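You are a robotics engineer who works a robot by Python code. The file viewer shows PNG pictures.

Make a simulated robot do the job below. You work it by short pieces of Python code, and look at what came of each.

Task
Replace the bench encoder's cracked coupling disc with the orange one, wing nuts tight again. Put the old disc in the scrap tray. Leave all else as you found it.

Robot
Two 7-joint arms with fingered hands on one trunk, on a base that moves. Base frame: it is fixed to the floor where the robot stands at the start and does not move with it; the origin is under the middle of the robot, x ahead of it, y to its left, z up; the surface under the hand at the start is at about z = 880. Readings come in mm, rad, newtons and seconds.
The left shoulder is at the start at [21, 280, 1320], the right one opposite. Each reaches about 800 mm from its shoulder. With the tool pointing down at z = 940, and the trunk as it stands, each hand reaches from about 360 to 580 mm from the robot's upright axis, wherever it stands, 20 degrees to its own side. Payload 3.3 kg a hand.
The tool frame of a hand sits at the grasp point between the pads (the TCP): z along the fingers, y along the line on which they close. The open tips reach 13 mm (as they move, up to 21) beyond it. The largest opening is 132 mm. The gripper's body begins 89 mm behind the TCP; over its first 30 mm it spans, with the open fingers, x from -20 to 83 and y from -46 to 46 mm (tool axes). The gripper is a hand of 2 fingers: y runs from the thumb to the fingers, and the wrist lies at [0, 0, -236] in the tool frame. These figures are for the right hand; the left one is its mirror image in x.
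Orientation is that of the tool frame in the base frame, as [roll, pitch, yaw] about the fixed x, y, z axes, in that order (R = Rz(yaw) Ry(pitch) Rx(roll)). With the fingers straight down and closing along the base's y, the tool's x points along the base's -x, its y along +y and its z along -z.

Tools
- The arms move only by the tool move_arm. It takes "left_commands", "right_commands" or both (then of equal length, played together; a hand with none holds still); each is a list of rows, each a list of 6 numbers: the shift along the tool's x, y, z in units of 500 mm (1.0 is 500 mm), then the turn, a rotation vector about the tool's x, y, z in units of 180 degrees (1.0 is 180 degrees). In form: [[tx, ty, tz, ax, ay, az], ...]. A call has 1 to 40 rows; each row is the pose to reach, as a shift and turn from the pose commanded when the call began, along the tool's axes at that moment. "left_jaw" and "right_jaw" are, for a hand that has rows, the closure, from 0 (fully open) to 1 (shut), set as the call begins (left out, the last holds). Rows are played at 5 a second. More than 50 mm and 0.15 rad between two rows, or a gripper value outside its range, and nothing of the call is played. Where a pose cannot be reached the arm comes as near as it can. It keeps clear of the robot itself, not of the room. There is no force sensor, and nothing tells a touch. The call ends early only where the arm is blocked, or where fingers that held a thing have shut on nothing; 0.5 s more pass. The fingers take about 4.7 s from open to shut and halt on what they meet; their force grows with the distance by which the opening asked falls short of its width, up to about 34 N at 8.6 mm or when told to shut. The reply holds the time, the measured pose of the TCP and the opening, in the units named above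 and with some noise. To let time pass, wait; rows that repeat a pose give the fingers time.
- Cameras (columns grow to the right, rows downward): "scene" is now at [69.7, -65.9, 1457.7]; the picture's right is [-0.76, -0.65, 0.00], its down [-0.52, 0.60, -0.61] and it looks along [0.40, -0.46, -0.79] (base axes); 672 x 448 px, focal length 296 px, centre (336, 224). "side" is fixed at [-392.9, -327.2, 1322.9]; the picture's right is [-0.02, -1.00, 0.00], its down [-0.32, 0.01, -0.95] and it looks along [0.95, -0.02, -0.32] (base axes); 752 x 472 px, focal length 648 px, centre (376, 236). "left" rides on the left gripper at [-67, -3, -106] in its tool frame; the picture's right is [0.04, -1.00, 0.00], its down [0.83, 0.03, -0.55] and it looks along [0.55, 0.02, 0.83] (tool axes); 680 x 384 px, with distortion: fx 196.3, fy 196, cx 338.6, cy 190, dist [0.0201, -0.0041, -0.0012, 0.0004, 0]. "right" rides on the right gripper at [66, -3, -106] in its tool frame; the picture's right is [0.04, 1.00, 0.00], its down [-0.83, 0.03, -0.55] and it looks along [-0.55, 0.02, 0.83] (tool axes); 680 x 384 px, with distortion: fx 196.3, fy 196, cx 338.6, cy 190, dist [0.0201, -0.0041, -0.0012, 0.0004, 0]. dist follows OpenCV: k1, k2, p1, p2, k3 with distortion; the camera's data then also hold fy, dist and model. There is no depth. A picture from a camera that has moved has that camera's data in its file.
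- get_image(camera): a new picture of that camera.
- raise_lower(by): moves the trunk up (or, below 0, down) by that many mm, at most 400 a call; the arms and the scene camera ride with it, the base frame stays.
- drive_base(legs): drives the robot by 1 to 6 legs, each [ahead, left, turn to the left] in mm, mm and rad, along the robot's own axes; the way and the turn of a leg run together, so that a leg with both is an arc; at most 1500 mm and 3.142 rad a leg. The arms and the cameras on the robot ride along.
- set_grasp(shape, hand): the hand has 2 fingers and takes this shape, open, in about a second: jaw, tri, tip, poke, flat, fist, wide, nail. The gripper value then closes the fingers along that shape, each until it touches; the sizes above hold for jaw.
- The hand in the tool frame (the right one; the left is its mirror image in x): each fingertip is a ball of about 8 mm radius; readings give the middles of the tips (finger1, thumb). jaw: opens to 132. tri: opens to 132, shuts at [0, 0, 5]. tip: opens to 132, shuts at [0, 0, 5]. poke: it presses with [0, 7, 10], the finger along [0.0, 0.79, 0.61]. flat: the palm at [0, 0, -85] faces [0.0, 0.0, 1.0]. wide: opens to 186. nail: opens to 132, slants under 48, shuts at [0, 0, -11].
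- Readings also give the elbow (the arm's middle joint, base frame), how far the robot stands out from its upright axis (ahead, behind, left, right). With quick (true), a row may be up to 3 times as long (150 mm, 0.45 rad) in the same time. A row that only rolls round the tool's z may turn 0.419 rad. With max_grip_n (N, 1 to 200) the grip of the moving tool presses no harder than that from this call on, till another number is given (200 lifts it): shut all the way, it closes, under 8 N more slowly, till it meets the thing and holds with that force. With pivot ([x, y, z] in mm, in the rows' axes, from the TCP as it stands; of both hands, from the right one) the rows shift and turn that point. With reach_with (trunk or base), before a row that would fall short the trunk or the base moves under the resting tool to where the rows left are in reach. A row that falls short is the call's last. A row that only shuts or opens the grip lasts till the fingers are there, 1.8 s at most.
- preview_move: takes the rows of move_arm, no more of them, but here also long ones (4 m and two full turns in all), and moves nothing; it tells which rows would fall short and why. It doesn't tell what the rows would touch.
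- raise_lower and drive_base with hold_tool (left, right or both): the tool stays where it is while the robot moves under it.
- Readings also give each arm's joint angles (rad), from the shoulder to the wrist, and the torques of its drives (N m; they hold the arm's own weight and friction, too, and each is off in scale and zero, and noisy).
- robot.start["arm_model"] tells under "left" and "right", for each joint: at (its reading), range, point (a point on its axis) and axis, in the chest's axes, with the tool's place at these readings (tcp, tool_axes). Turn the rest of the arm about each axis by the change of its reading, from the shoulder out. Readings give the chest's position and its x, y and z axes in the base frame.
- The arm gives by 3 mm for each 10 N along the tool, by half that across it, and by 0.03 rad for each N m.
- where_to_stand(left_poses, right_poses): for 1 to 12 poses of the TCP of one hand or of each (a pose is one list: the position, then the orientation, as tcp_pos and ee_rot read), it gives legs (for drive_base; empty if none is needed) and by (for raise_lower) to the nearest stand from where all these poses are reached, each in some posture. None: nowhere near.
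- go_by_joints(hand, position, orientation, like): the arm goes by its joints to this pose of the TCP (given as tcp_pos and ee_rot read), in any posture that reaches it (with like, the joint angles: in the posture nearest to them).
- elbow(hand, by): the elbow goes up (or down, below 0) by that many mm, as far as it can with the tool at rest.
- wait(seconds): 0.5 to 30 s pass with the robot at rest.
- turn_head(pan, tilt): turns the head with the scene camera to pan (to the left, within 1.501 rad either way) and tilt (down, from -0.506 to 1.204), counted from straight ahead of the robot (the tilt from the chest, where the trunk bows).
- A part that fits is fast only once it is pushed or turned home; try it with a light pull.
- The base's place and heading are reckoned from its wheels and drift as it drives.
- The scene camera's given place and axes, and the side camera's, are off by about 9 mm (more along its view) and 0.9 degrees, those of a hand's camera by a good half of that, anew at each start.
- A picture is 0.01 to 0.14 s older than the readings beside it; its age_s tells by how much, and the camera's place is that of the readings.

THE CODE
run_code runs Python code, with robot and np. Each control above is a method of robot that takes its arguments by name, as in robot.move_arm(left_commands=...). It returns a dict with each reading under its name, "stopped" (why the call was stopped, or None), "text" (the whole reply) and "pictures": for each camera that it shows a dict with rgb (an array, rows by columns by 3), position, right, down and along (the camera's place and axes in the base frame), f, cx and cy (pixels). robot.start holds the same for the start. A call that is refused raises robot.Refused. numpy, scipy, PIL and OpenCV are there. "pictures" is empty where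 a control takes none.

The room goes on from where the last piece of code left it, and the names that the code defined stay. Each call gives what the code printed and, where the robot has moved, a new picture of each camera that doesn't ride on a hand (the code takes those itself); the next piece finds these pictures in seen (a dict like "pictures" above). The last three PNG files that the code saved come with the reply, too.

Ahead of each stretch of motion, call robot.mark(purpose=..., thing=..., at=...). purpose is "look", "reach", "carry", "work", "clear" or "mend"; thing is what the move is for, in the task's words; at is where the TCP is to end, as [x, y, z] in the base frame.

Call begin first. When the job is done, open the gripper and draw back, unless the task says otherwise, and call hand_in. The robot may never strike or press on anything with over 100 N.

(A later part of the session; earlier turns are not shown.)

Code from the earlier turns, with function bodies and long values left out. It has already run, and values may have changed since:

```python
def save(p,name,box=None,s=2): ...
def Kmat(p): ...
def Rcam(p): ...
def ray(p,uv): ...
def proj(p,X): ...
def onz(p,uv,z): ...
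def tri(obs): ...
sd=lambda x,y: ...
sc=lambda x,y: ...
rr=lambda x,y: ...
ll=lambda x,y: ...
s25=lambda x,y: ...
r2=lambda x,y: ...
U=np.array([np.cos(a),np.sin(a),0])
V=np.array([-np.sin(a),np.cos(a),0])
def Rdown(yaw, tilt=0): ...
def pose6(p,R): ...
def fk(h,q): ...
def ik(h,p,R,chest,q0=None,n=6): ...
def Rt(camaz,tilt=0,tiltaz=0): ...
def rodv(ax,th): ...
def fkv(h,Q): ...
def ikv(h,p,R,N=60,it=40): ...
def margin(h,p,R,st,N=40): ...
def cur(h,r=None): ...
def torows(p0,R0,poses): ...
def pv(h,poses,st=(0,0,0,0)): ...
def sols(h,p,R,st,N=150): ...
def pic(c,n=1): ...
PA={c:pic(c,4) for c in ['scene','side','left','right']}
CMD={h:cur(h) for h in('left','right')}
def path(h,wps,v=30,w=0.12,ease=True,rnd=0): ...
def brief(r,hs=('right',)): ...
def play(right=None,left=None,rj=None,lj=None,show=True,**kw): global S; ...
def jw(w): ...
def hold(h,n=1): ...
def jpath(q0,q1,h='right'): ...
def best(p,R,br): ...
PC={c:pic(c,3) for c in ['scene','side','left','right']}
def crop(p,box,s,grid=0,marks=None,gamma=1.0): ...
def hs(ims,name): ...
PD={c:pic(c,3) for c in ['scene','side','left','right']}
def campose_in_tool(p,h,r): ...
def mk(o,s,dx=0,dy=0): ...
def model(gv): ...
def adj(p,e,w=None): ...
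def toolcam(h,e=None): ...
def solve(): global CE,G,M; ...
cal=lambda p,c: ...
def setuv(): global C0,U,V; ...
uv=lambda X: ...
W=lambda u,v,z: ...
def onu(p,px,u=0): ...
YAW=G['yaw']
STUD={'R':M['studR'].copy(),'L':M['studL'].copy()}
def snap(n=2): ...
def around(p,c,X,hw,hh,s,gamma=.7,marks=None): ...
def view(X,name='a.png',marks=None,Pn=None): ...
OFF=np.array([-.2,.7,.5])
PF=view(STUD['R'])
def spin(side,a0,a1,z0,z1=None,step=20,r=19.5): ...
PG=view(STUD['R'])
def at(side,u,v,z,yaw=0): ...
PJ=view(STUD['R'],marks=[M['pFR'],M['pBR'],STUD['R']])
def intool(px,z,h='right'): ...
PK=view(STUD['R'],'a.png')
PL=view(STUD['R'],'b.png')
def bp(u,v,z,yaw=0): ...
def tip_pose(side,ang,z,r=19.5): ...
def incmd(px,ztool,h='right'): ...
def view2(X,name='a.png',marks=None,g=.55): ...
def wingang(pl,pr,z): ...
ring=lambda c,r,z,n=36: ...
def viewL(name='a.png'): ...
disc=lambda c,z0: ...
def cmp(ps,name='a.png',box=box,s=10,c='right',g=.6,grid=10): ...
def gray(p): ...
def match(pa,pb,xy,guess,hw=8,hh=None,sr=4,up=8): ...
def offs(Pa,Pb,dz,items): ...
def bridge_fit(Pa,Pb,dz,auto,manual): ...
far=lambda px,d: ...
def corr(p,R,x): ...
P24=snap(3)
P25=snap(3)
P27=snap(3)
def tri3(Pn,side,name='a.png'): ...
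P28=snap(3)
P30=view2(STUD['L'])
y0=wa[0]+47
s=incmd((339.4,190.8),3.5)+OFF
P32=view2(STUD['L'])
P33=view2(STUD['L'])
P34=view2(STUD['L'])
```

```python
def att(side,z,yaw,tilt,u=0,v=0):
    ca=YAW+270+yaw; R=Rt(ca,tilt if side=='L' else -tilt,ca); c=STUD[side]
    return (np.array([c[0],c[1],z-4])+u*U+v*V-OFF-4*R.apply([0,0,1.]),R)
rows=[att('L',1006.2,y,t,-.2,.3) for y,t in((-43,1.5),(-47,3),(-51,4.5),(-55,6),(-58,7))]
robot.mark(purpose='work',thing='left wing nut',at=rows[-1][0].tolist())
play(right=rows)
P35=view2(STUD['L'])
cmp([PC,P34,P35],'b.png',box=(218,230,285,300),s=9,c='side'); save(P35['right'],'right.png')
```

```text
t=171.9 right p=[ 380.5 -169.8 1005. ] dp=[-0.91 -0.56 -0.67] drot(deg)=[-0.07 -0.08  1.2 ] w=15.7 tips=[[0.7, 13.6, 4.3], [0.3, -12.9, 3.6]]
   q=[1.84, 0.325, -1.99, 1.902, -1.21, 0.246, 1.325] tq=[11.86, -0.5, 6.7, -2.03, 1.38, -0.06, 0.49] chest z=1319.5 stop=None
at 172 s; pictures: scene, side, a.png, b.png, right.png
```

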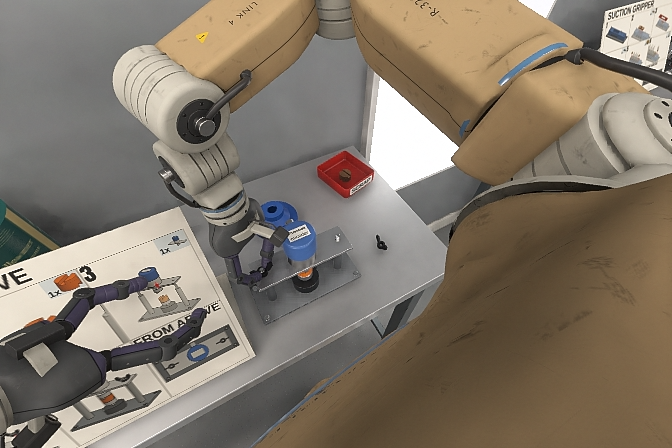

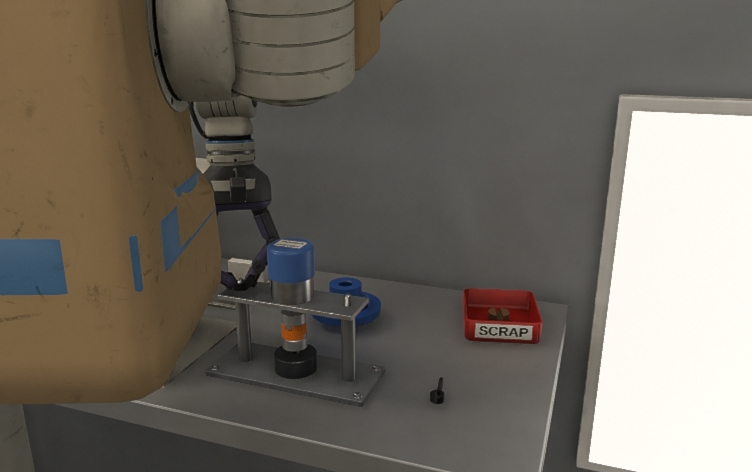

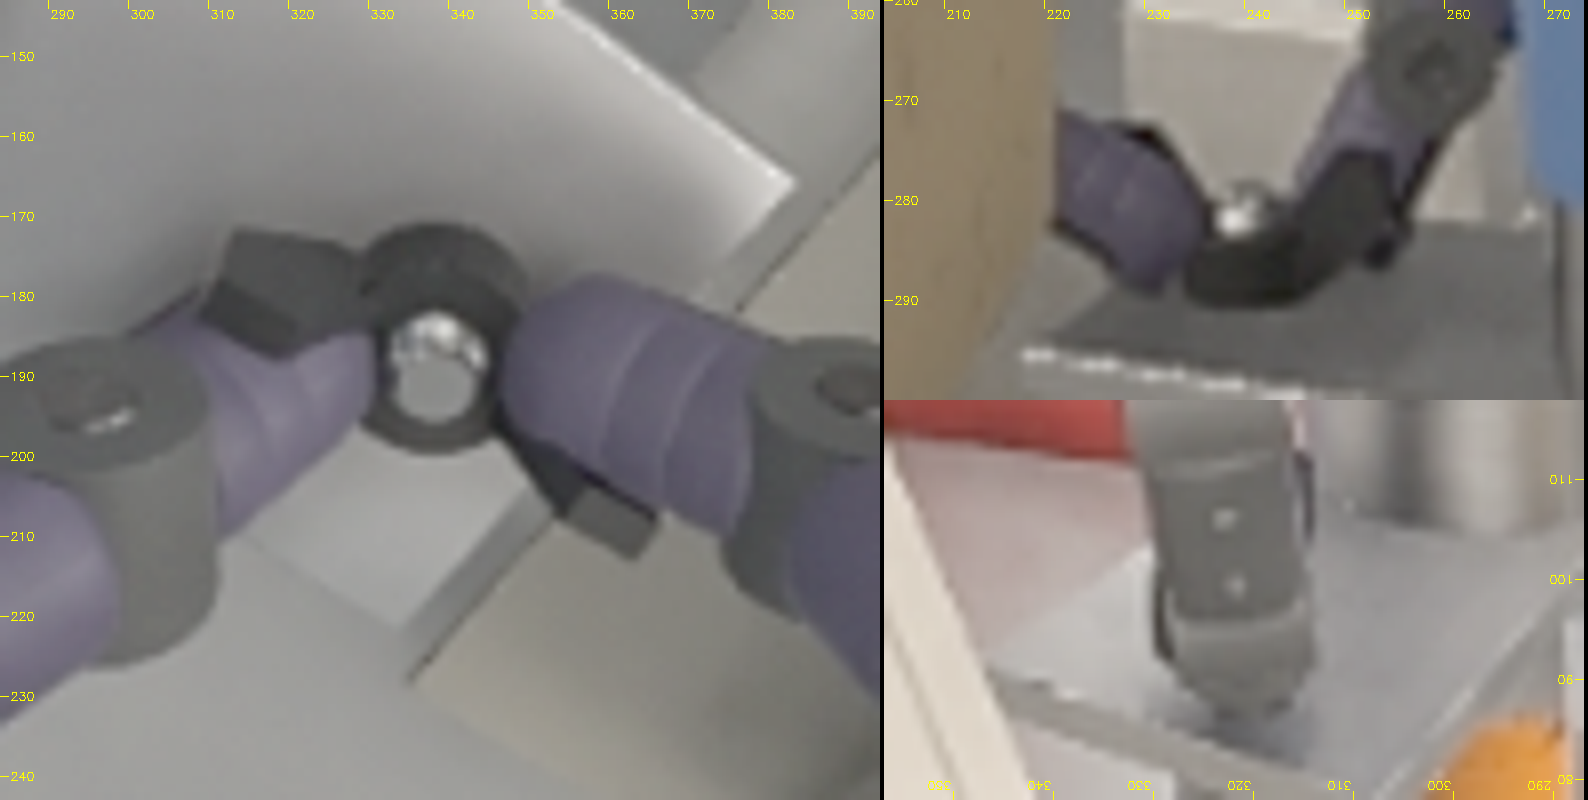

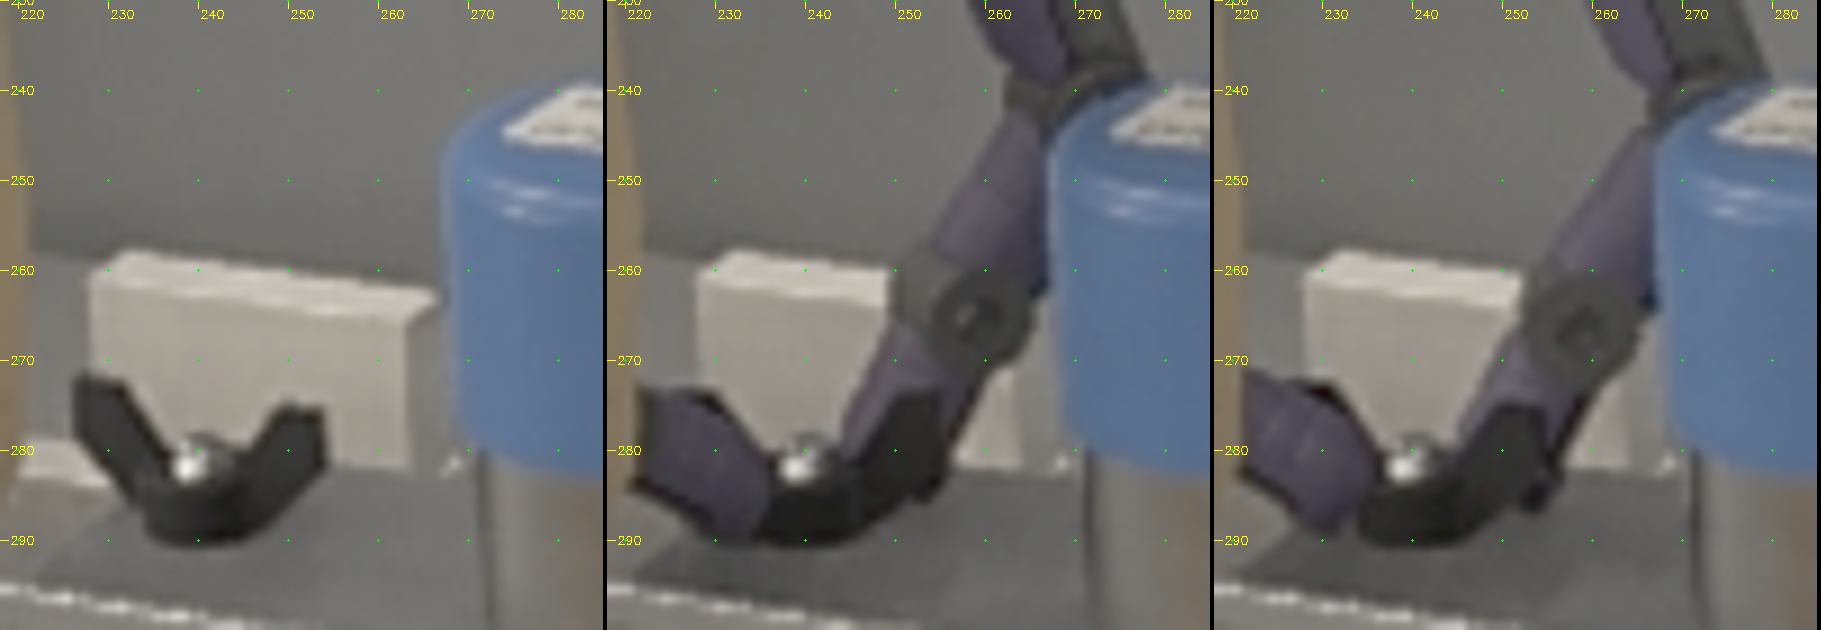

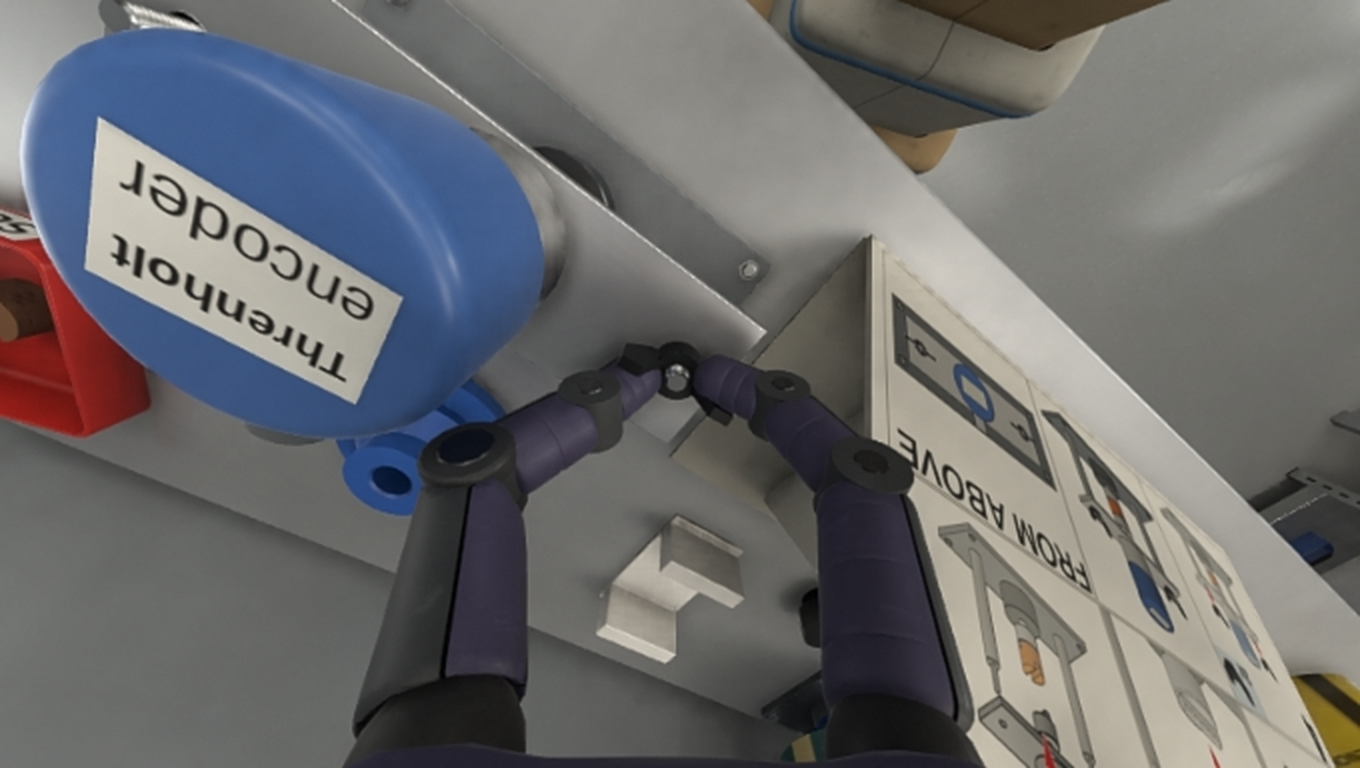

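```python
def wworld(P_,pa,pb,z=1010.5):
    q=cal(P_['right'],'right'); a_,b_=onz(q,pa,z),onz(q,pb,z); d=b_-a_; return np.degrees(np.arctan2(d@V,d@U)),np.linalg.norm(d)
print(wworld(P35,(309.8,181),(365,210)), wworld(P34,(310,182),(363.8,211.7)))
P35['side']=pic('side',10)
def edge(p,cols,r0,r1):
    g_=gray(p); out=[]
    for c in cols:
        col=(g_[r0:r1,c]/255)**1; lo,hi=col[0],col[-2:].mean(); out.append(r0+np.sum((hi-col)/(hi-lo)))
    return np.array(out)
for nm,p in(('PA',PA),('PC',PC),('PD',PD),('PJ',PJ),('P30',P30),('P34',P34),('P35',P35)): print(nm,edge(p['side'],range(238,244),288,295),edge(p['side'],range(238,244),288,295).mean())
for nm,p in(('PD',PD),('PF',PF),('PG',PG)): print(nm,edge(p['side'],range(343,350),304,311),edge(p['side'],range(343,350),304,311).mean())
```

```text
(np.float64(94.80878167157131), np.float64(38.9007660443482)) (np.float64(108.9444779291685), np.float64(39.00787291313656))
PA [291.07 290.91 290.96 290.84 290.7  290.47] 290.8235
PC [290.98 290.89 290.87 290.68 290.7  290.51] 290.77094
PD [290.98 290.93 290.98 290.67 290.66 290.43] 290.77414
PJ [290.95 290.89 290.91 290.69 290.61 290.44] 290.74927
P30 [291.03 291.1  291.06 291.03 290.76 290.63] 290.93588
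P34 [291.03 290.93 291.13 290.94 290.83 290.45] 290.88583
P35 [291.04 291.   291.03 291.03 290.76 290.76] 290.93735
PD [306.56 306.88 307.45 307.62 307.62 307.6  307.88] 307.3737
PF [306.66 306.83 307.4  307.64 307.56 307.42 307.7 ] 307.31635
PG [305.77 305.85 306.41 306.59 306.74 306.65 306.69] 306.38626
at 172 s; pictures: none, as the robot has not moved
```

```python
rows=[att('L',1006.2,y,t,-.3,.3) for y,t in((-60,7.7),(-62,8.4),(-64,9))]
robot.mark(purpose='work',thing='left wing nut',at=rows[-1][0].tolist())
play(right=rows)
P36=view2(STUD['L'])
cmp([PC,P35,P36],'b.png',box=(218,230,285,300),s=9,c='side')
```

```text
t=172.8 right p=[ 380.6 -169.9 1005. ] dp=[-0.86 -0.66 -0.65] drot(deg)=[ 0.04 -0.06  1.16] w=15.7 tips=[[0.7, 13.6, 4.3], [0.3, -12.9, 3.6]]
   q=[1.826, 0.326, -1.981, 1.855, -1.222, 0.288, 1.382] tq=[12.06, -0.22, 6.61, -2.1, 1.15, -0.32, 0.63] chest z=1319.5 stop=None
at 173 s; pictures: scene, side, a.png, b.png
```

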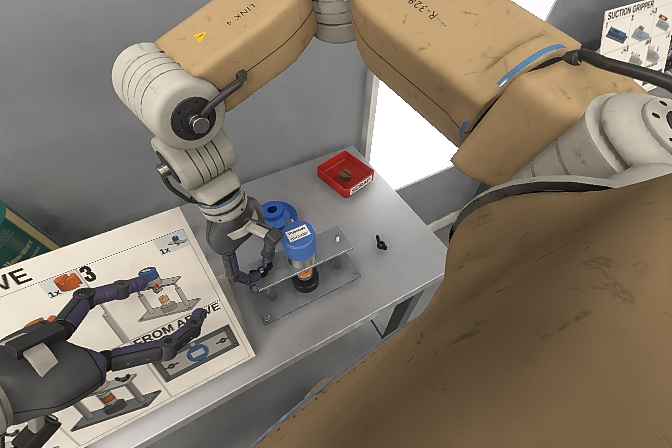

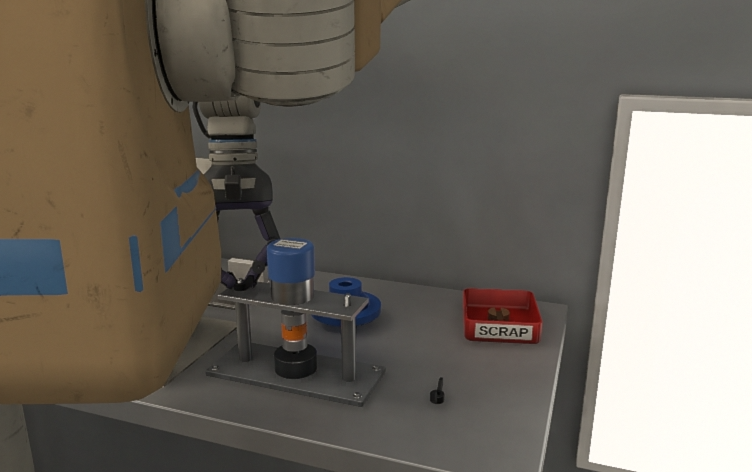

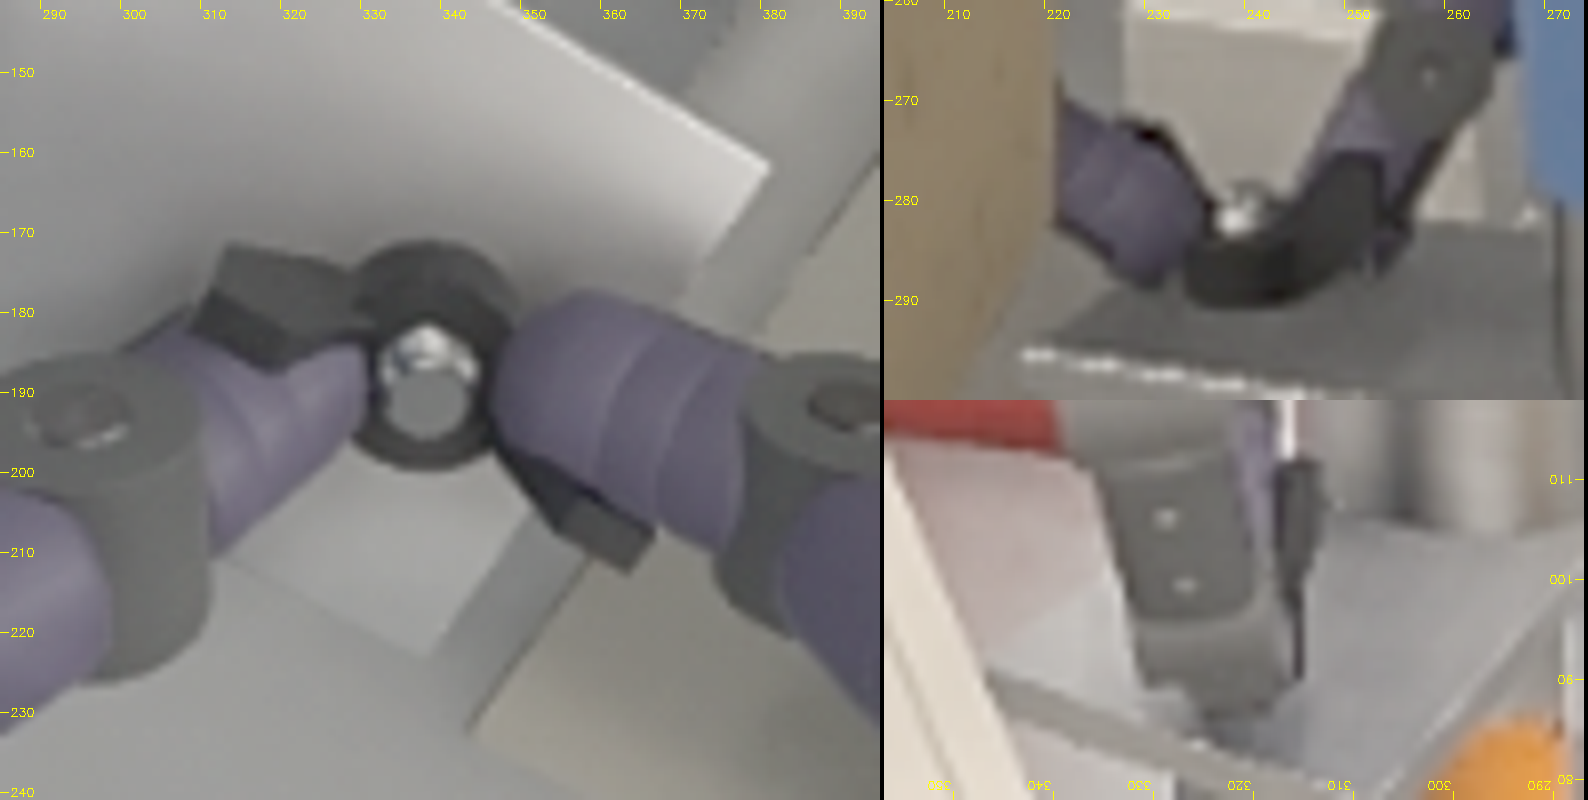

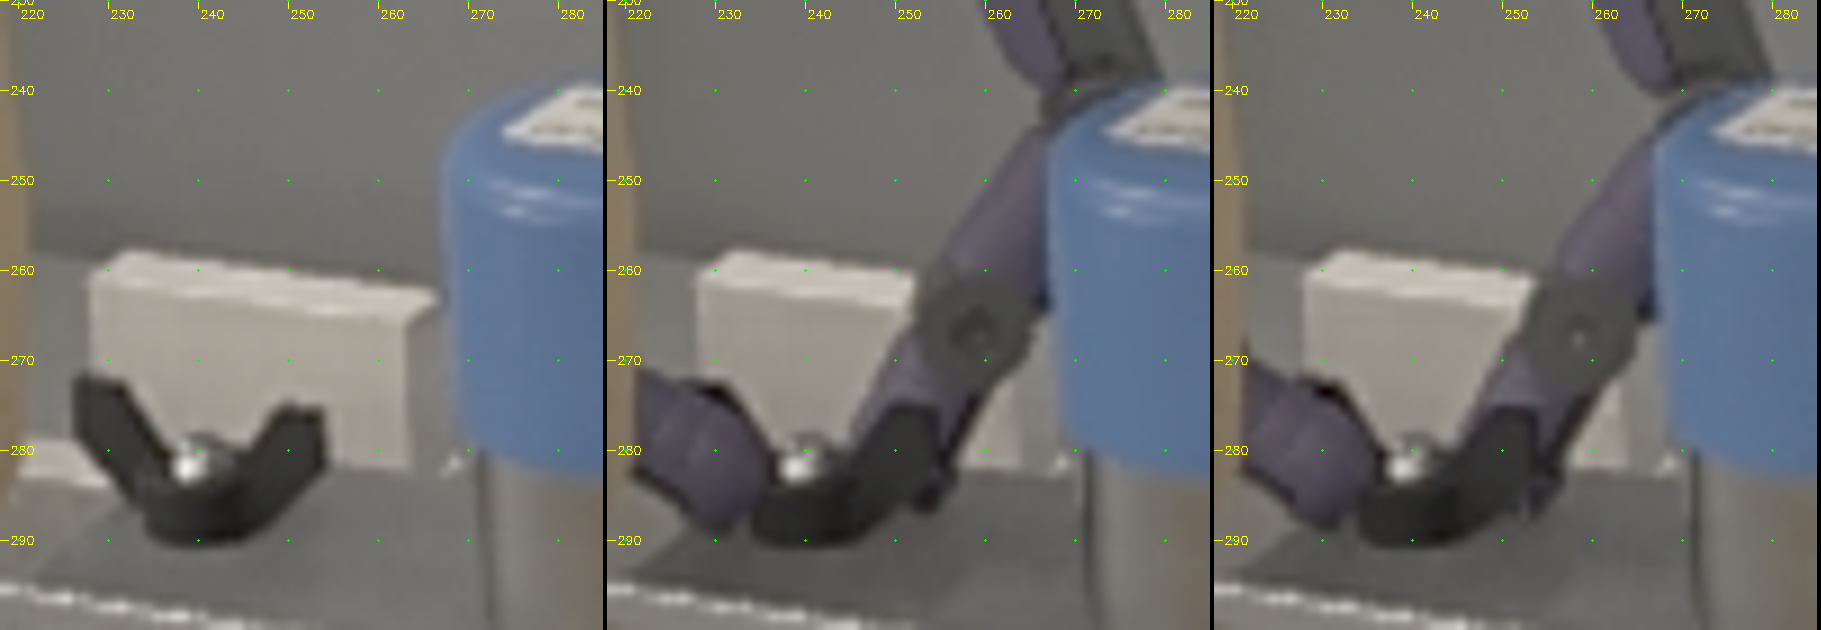

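```python
robot.mark(purpose='clear',thing='left wing nut',at=at('L',0,0,1035)[0].tolist())
rows=[att('L',1006.2,-63,9,-.5,-.2)]*4+[att('L',z,y,t,-.3,0) for z,y,t in((1008,-59,8),(1014,-53,6.5),(1023,-46,5),(1035,-38,3.5))]
play(right=rows,rj=jw(22))
P37=view2(STUD['L'],'b.png')
robot.mark(purpose='reach',thing='right wing nut',at=bp(0,-190,899.7)[0].tolist())
play(right=path('right',[at('L',0,0,1092,-12),bp(0,-70,1092),bp(0,-175,1020),bp(0,-189.5,925)],v=32,w=.14,rnd=.7)+[bp(0,-189.5,z) for z in (913,904,900)],rj=jw(50))
P38=snap(3); cmp([P24,P38],box=(290,150,390,215),s=9)
```

```text
t=175.0 right p=[ 380.3 -168.4 1034. ] dp=[-0.64  1.05 -0.49] drot(deg)=[ 0.19 -0.02  0.2 ] w=22.6 tips=[[0.4, 19.4, 4.8], [0.4, -18.6, 5.6]]
   q=[1.95, 0.333, -1.984, 2.004, -1.192, 0.257, 1.079] tq=[11.51, 0.07, 4.65, -1.66, -0.02, 0.07, 0.01] chest z=1317.3 stop=None
t=179.3 right p=[ 288.2 -418.   898.3] dp=[ 0.9   0.35 -1.2 ] drot(deg)=[-0.01 -0.03 -0.09] w=50.1 tips=[[0.3, 32.7, 5.2], [-0.5, -32.8, 5.0]]
   q=[1.564, 1.318, -2.136, 2.138, -1.068, -0.304, -0.468] tq=[6.85, 0.41, 4.2, 0.95, 0.15, -0.13, -0.06] chest z=1318.7 stop=None
at 179 s; pictures: scene, side, b.png, a.png
```

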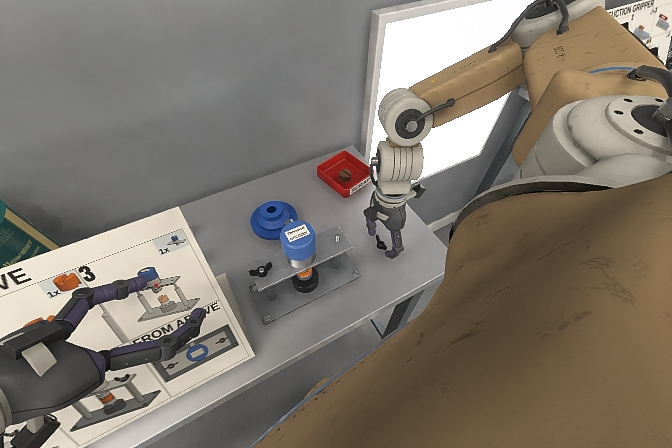

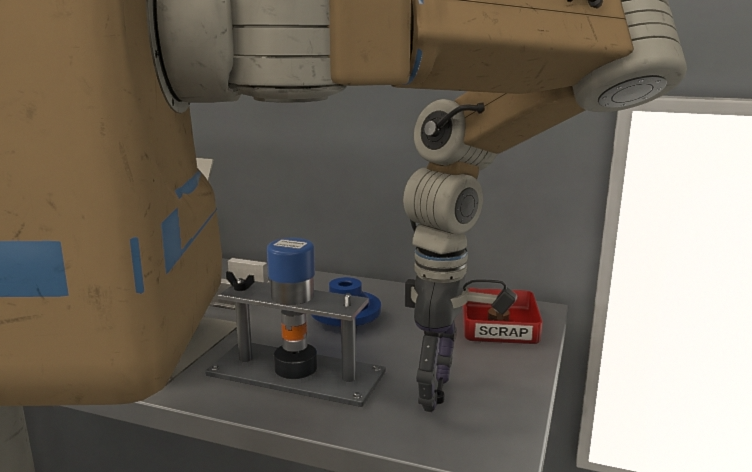

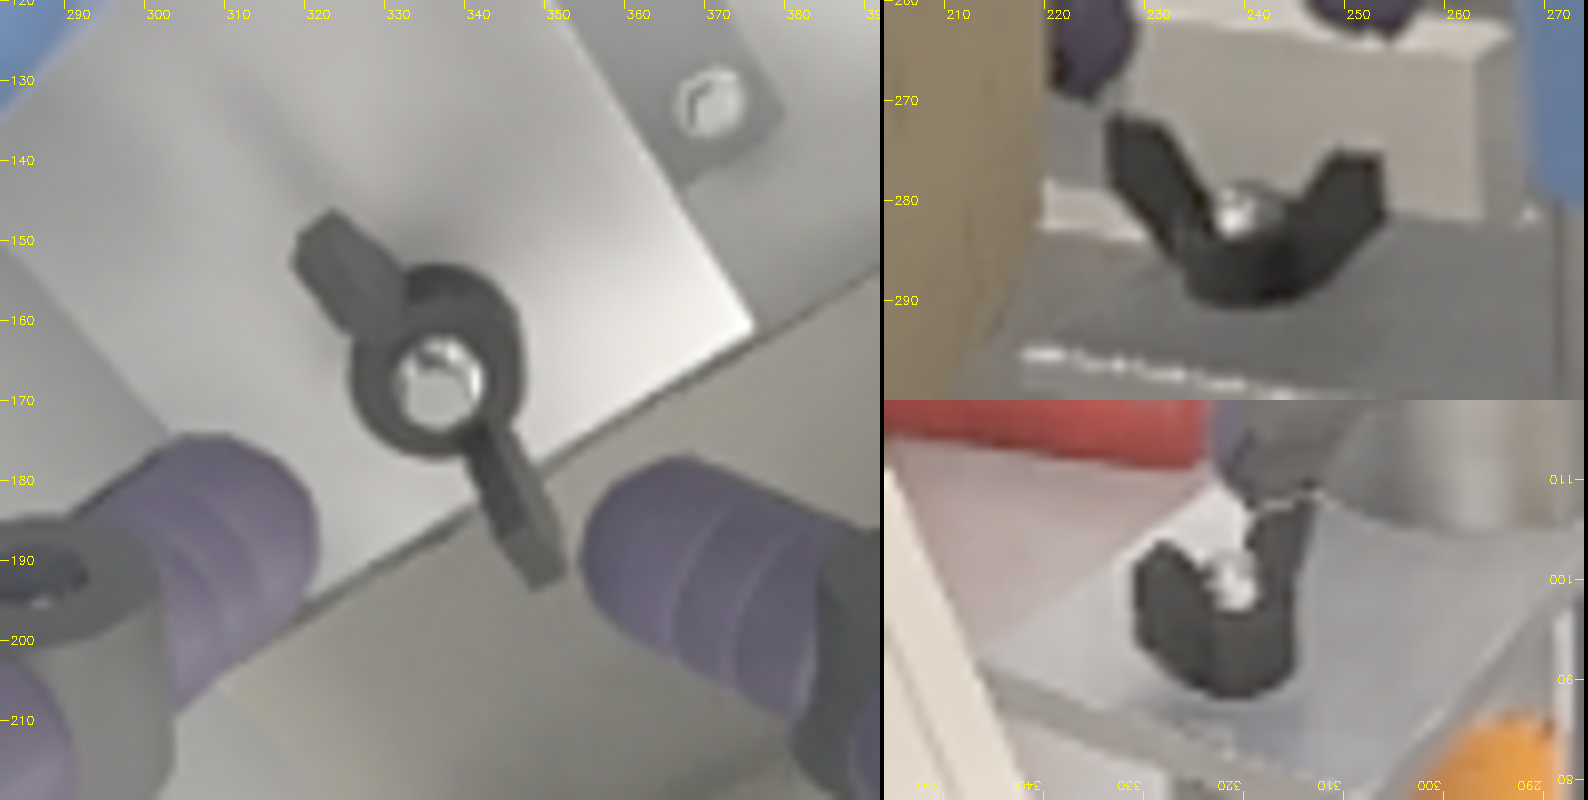

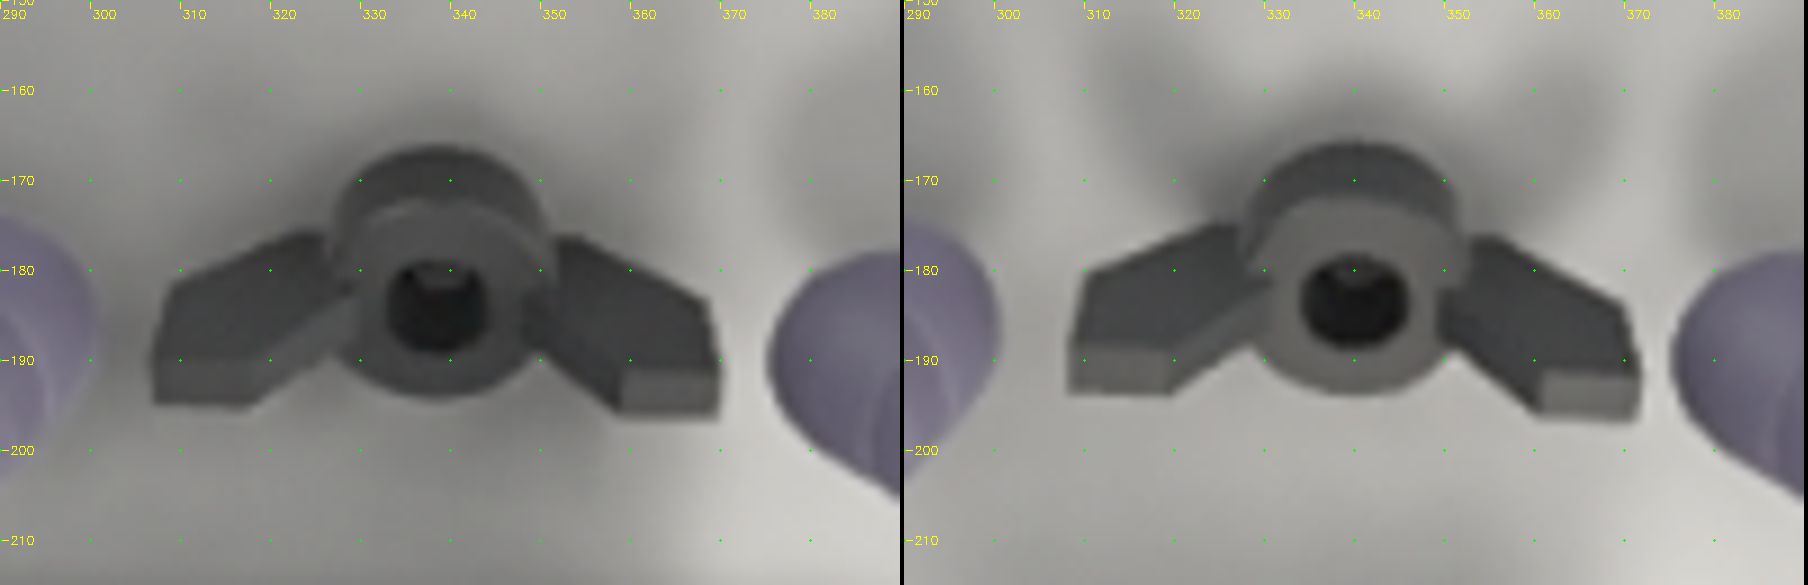

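```python
g=bp(-0.9,-189.5,900,-0.5)
robot.mark(purpose='reach',thing='right wing nut',at=[float(x) for x in g[0]])
play(right=[g]*5,rj=jw(35),max_grip_n=6)
P39=snap(3)
cmp([P25,P39],'a.png',(300,140,380,210),9)
```

```text
t=180.3 right p=[ 287.  -419.5  898.3] dp=[ 0.54 -1.47 -1.2 ] drot(deg)=[ 0.14  0.04 -0.11] w=36.7 tips=[[-0.1, 27.3, 4.7], [0.0, -26.1, 4.5]]
   q=[1.564, 1.321, -2.136, 2.142, -1.07, -0.302, -0.461] tq=[6.05, -0.22, 4.18, 0.78, 0.11, -0.09, -0.06] chest z=1318.7 stop=None
at 180 s; pictures: scene, side, a.png
```

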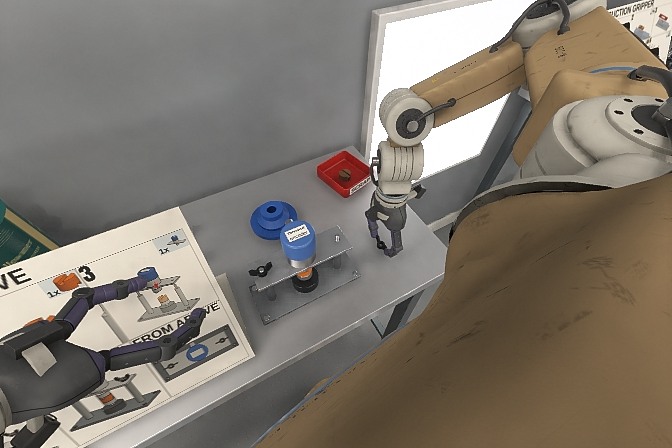

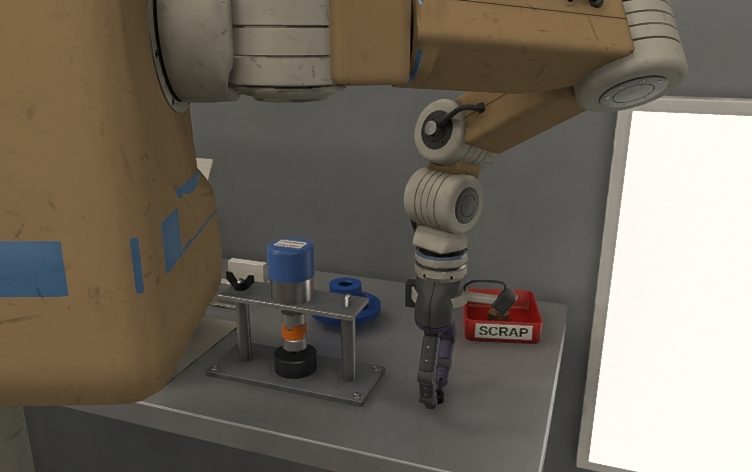

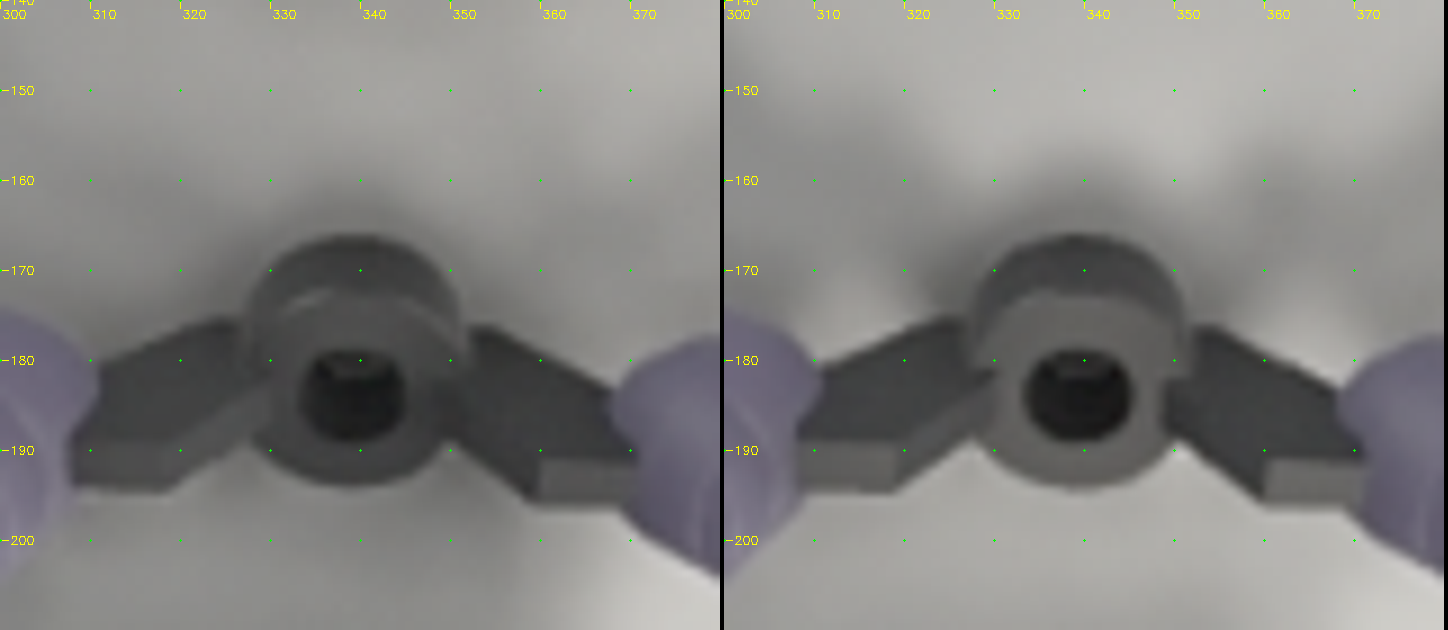

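```python
print(uv(STUD['R']),uv(STUD['L']))
g=at('R',0,0,1025)
robot.mark(purpose='carry',thing='right wing nut',at=[float(x) for x in at('R',0,0,1013.5)[0]])
rows=[bp(-0.9,-189.5,905,-0.5)]
CM0=CMD['right']; CMD['right']=rows[0]
rows+=path('right',[bp(-0.5,-186,980),bp(0,-150,1036),at('R',0,-8,1037),at('R',0,0,1031)],v=24,rnd=1)+[at('R',0,0,1027),g]
CMD['right']=CM0
print(len(rows)); print(np.round([np.r_[uv(r[0])[:2],r[0][2]] for r in rows],1))
play(right=rows)
P40=snap(3); tri3(P40,'R','a.png')
cmp([P27,P40],'b.png',(300,130,380,210),9)
cmp([PL,P40],'c.png',(300,130,380,210),9)
```

```text
[  -0.5   -74.62 1001.38] [   0.48   76.24 1001.4 ]
14
[[  -0.5 -190.1  904.5]
 [  -0.4 -189.6  915.4]
 [  -0.3 -188.6  937.3]
 [  -0.2 -187.3  959.1]
 [  -0.  -182.7  979.9]
 [   0.1 -173.8  999.2]
 [   0.3 -161.9 1017.4]
 [   0.3 -146.9 1030.1]
 [   0.3 -127.9 1035.7]
 [   0.1 -106.1 1036.1]
 [  -0.   -84.7 1034.8]
 [  -0.1  -75.2 1030.5]
 [  -0.1  -75.2 1026.5]
 [  -0.1  -75.2 1024.5]]
t=183.6 right p=[ 327.2 -309.8 1024.3] dp=[ 0.04  0.8  -0.2 ] drot(deg)=[ 0.15 -0.09  0.02] w=35.9 tips=[[0.1, 25.6, 5.4], [0.2, -26.0, 5.1]]
   q=[2.0, 0.923, -2.075, 2.4, -1.278, 0.052, 0.208] tq=[8.72, -2.04, 4.35, -0.76, 0.15, -0.15, -0.02] chest z=1319.5 stop=None
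at 184 s; pictures: scene, side, a.png, b.png, c.png
```

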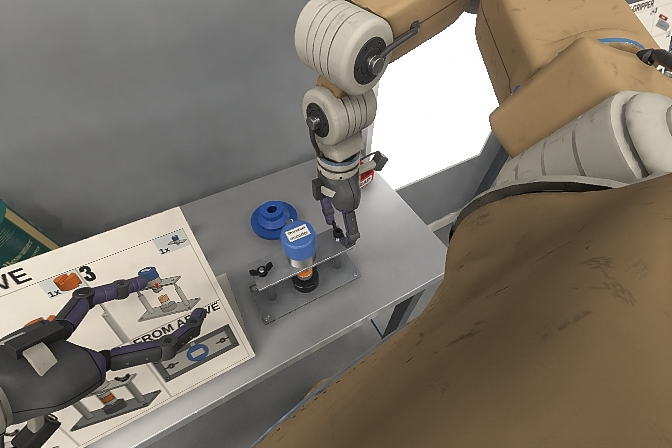

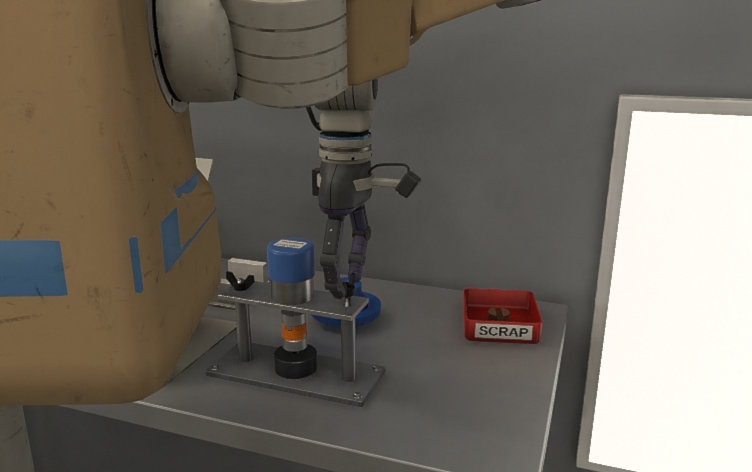

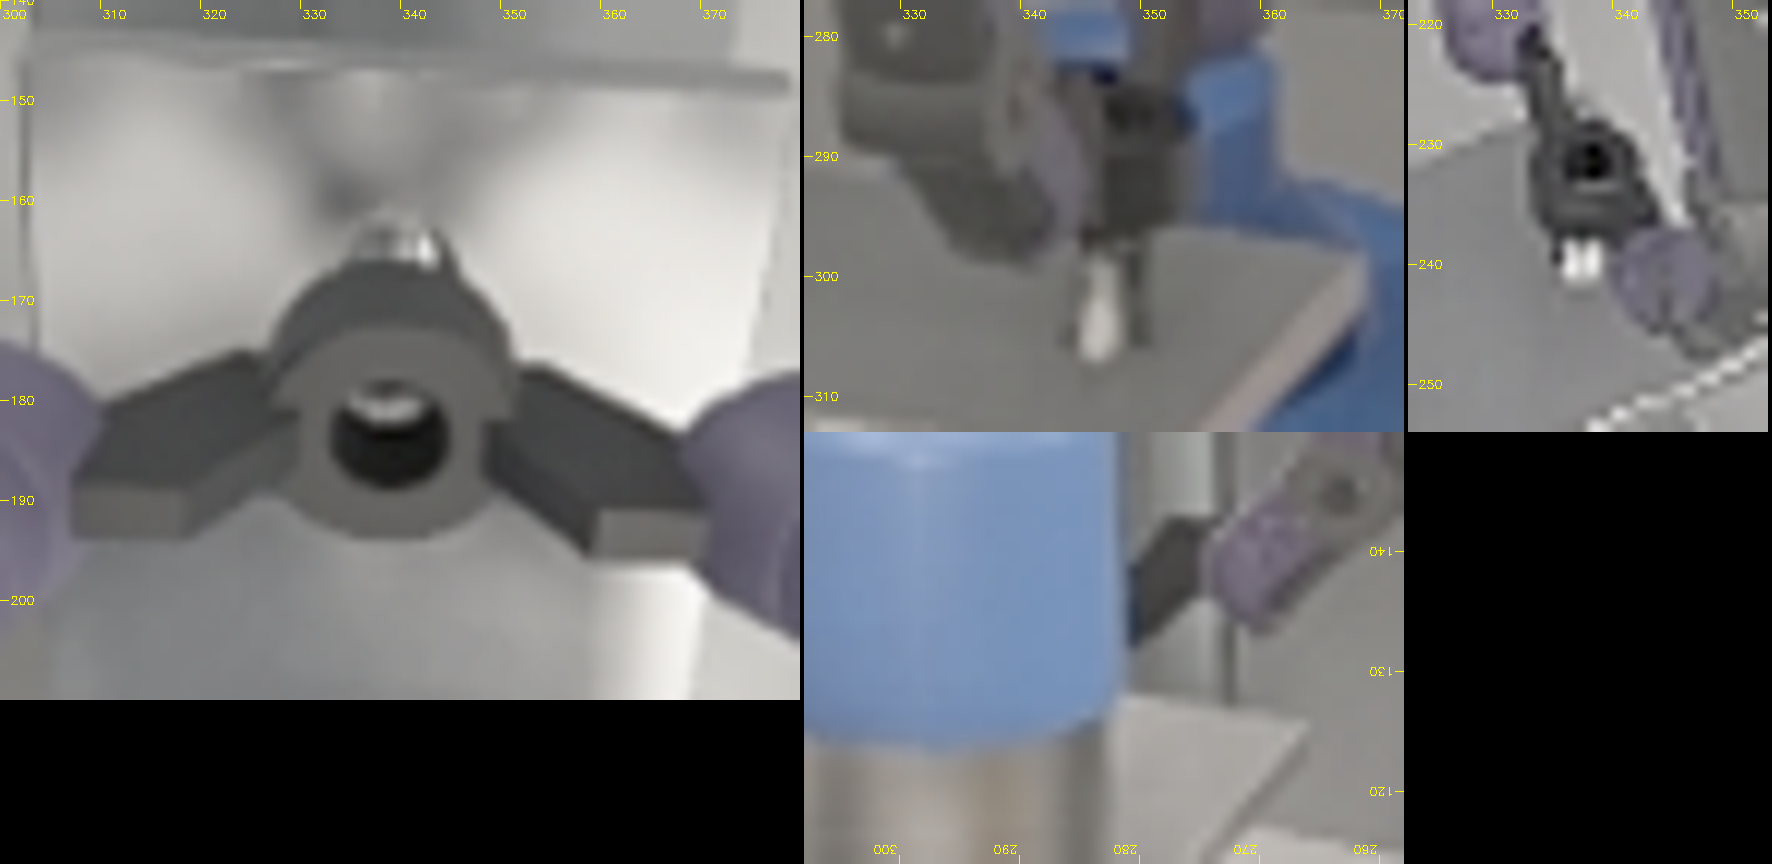

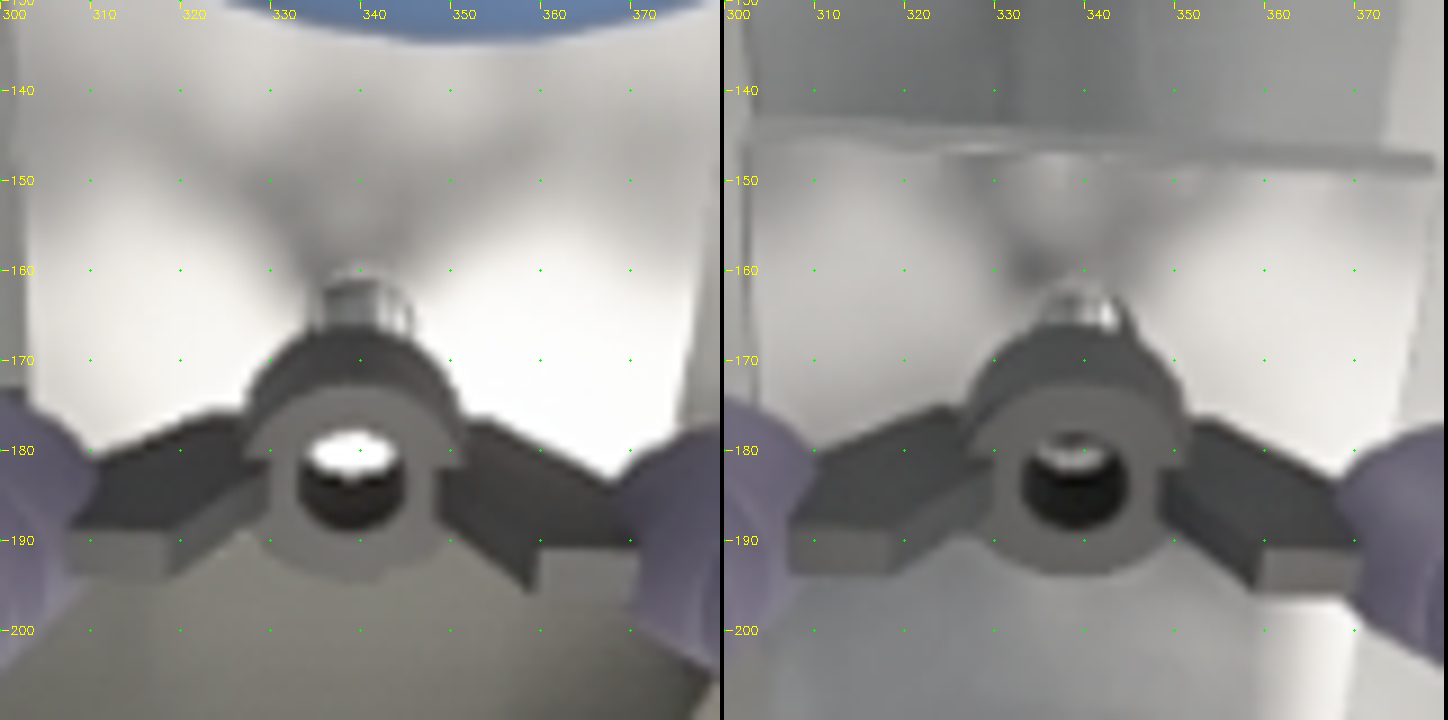

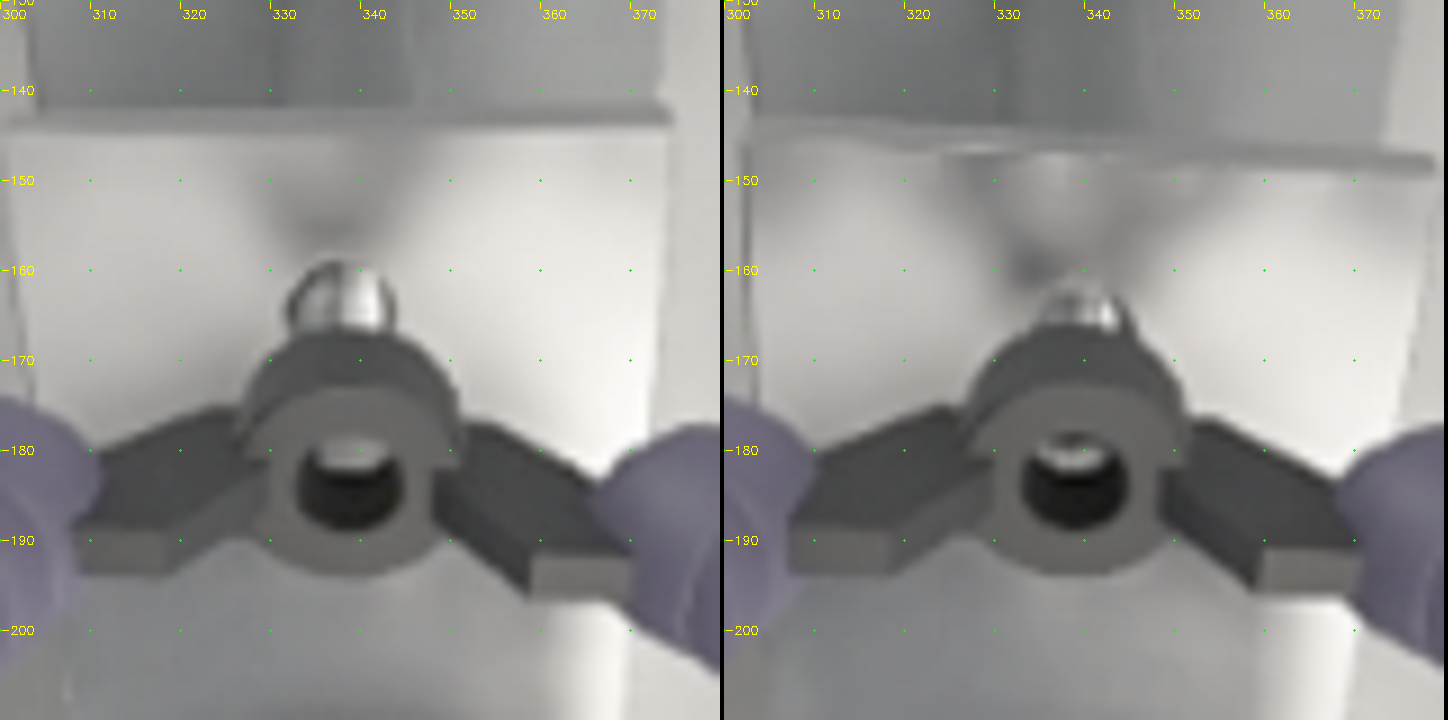

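```python
tc=toolcam('right')
print('hole top', intool((338.8,183.5),3.5), 'hub', intool((339.2,183.3),3.5))
for nm,P_ in(('P27',P27),('P28',P28),('P40',P40),('PL',PL),('PK',PK)): print(nm,np.round(P_['right']['position'],1),np.round(uv(np.array(P_['right']['position'])),1))
print('stud base near edge P40', intool((339.6,161.3),34.3),' P27',intool((340,160.5),34.3))
hs([crop(P40['right'],(325,152,355,175),24,5,gamma=1.0),crop(P27['right'],(325,152,355,175),24,5,gamma=1.0)],'a.png')
hs([crop(P40['side'],(335,280,362,312),24,5,gamma=.6),crop(PL['side'],(335,280,362,312),24,5,gamma=.6),crop(PK['side'],(335,280,362,312),24,5,gamma=.6)],'b.png')
```

```text
hole top [4.61 0.24 3.5 ] hub [4.77 0.49 3.5 ]
P27 [ 361.7 -231.8 1129.2] [   4.6   10.7 1129.2]
P28 [ 361.3 -234.4 1118.7] [   5.2    8.1 1118.7]
P40 [ 306.9 -375.1 1129.2] [   3.6 -142.7 1129.2]
PL [ 302.5 -372.5 1135.5] [  -1.4 -141.8 1135.5]
PK [ 303.6 -371.7 1120.8] [  -0.7 -140.7 1120.8]
stud base near edge P40 [ 5.6   0.82 34.3 ]  P27 [ 6.28  1.1  34.3 ]
at 184 s; pictures: a.png, b.png
```

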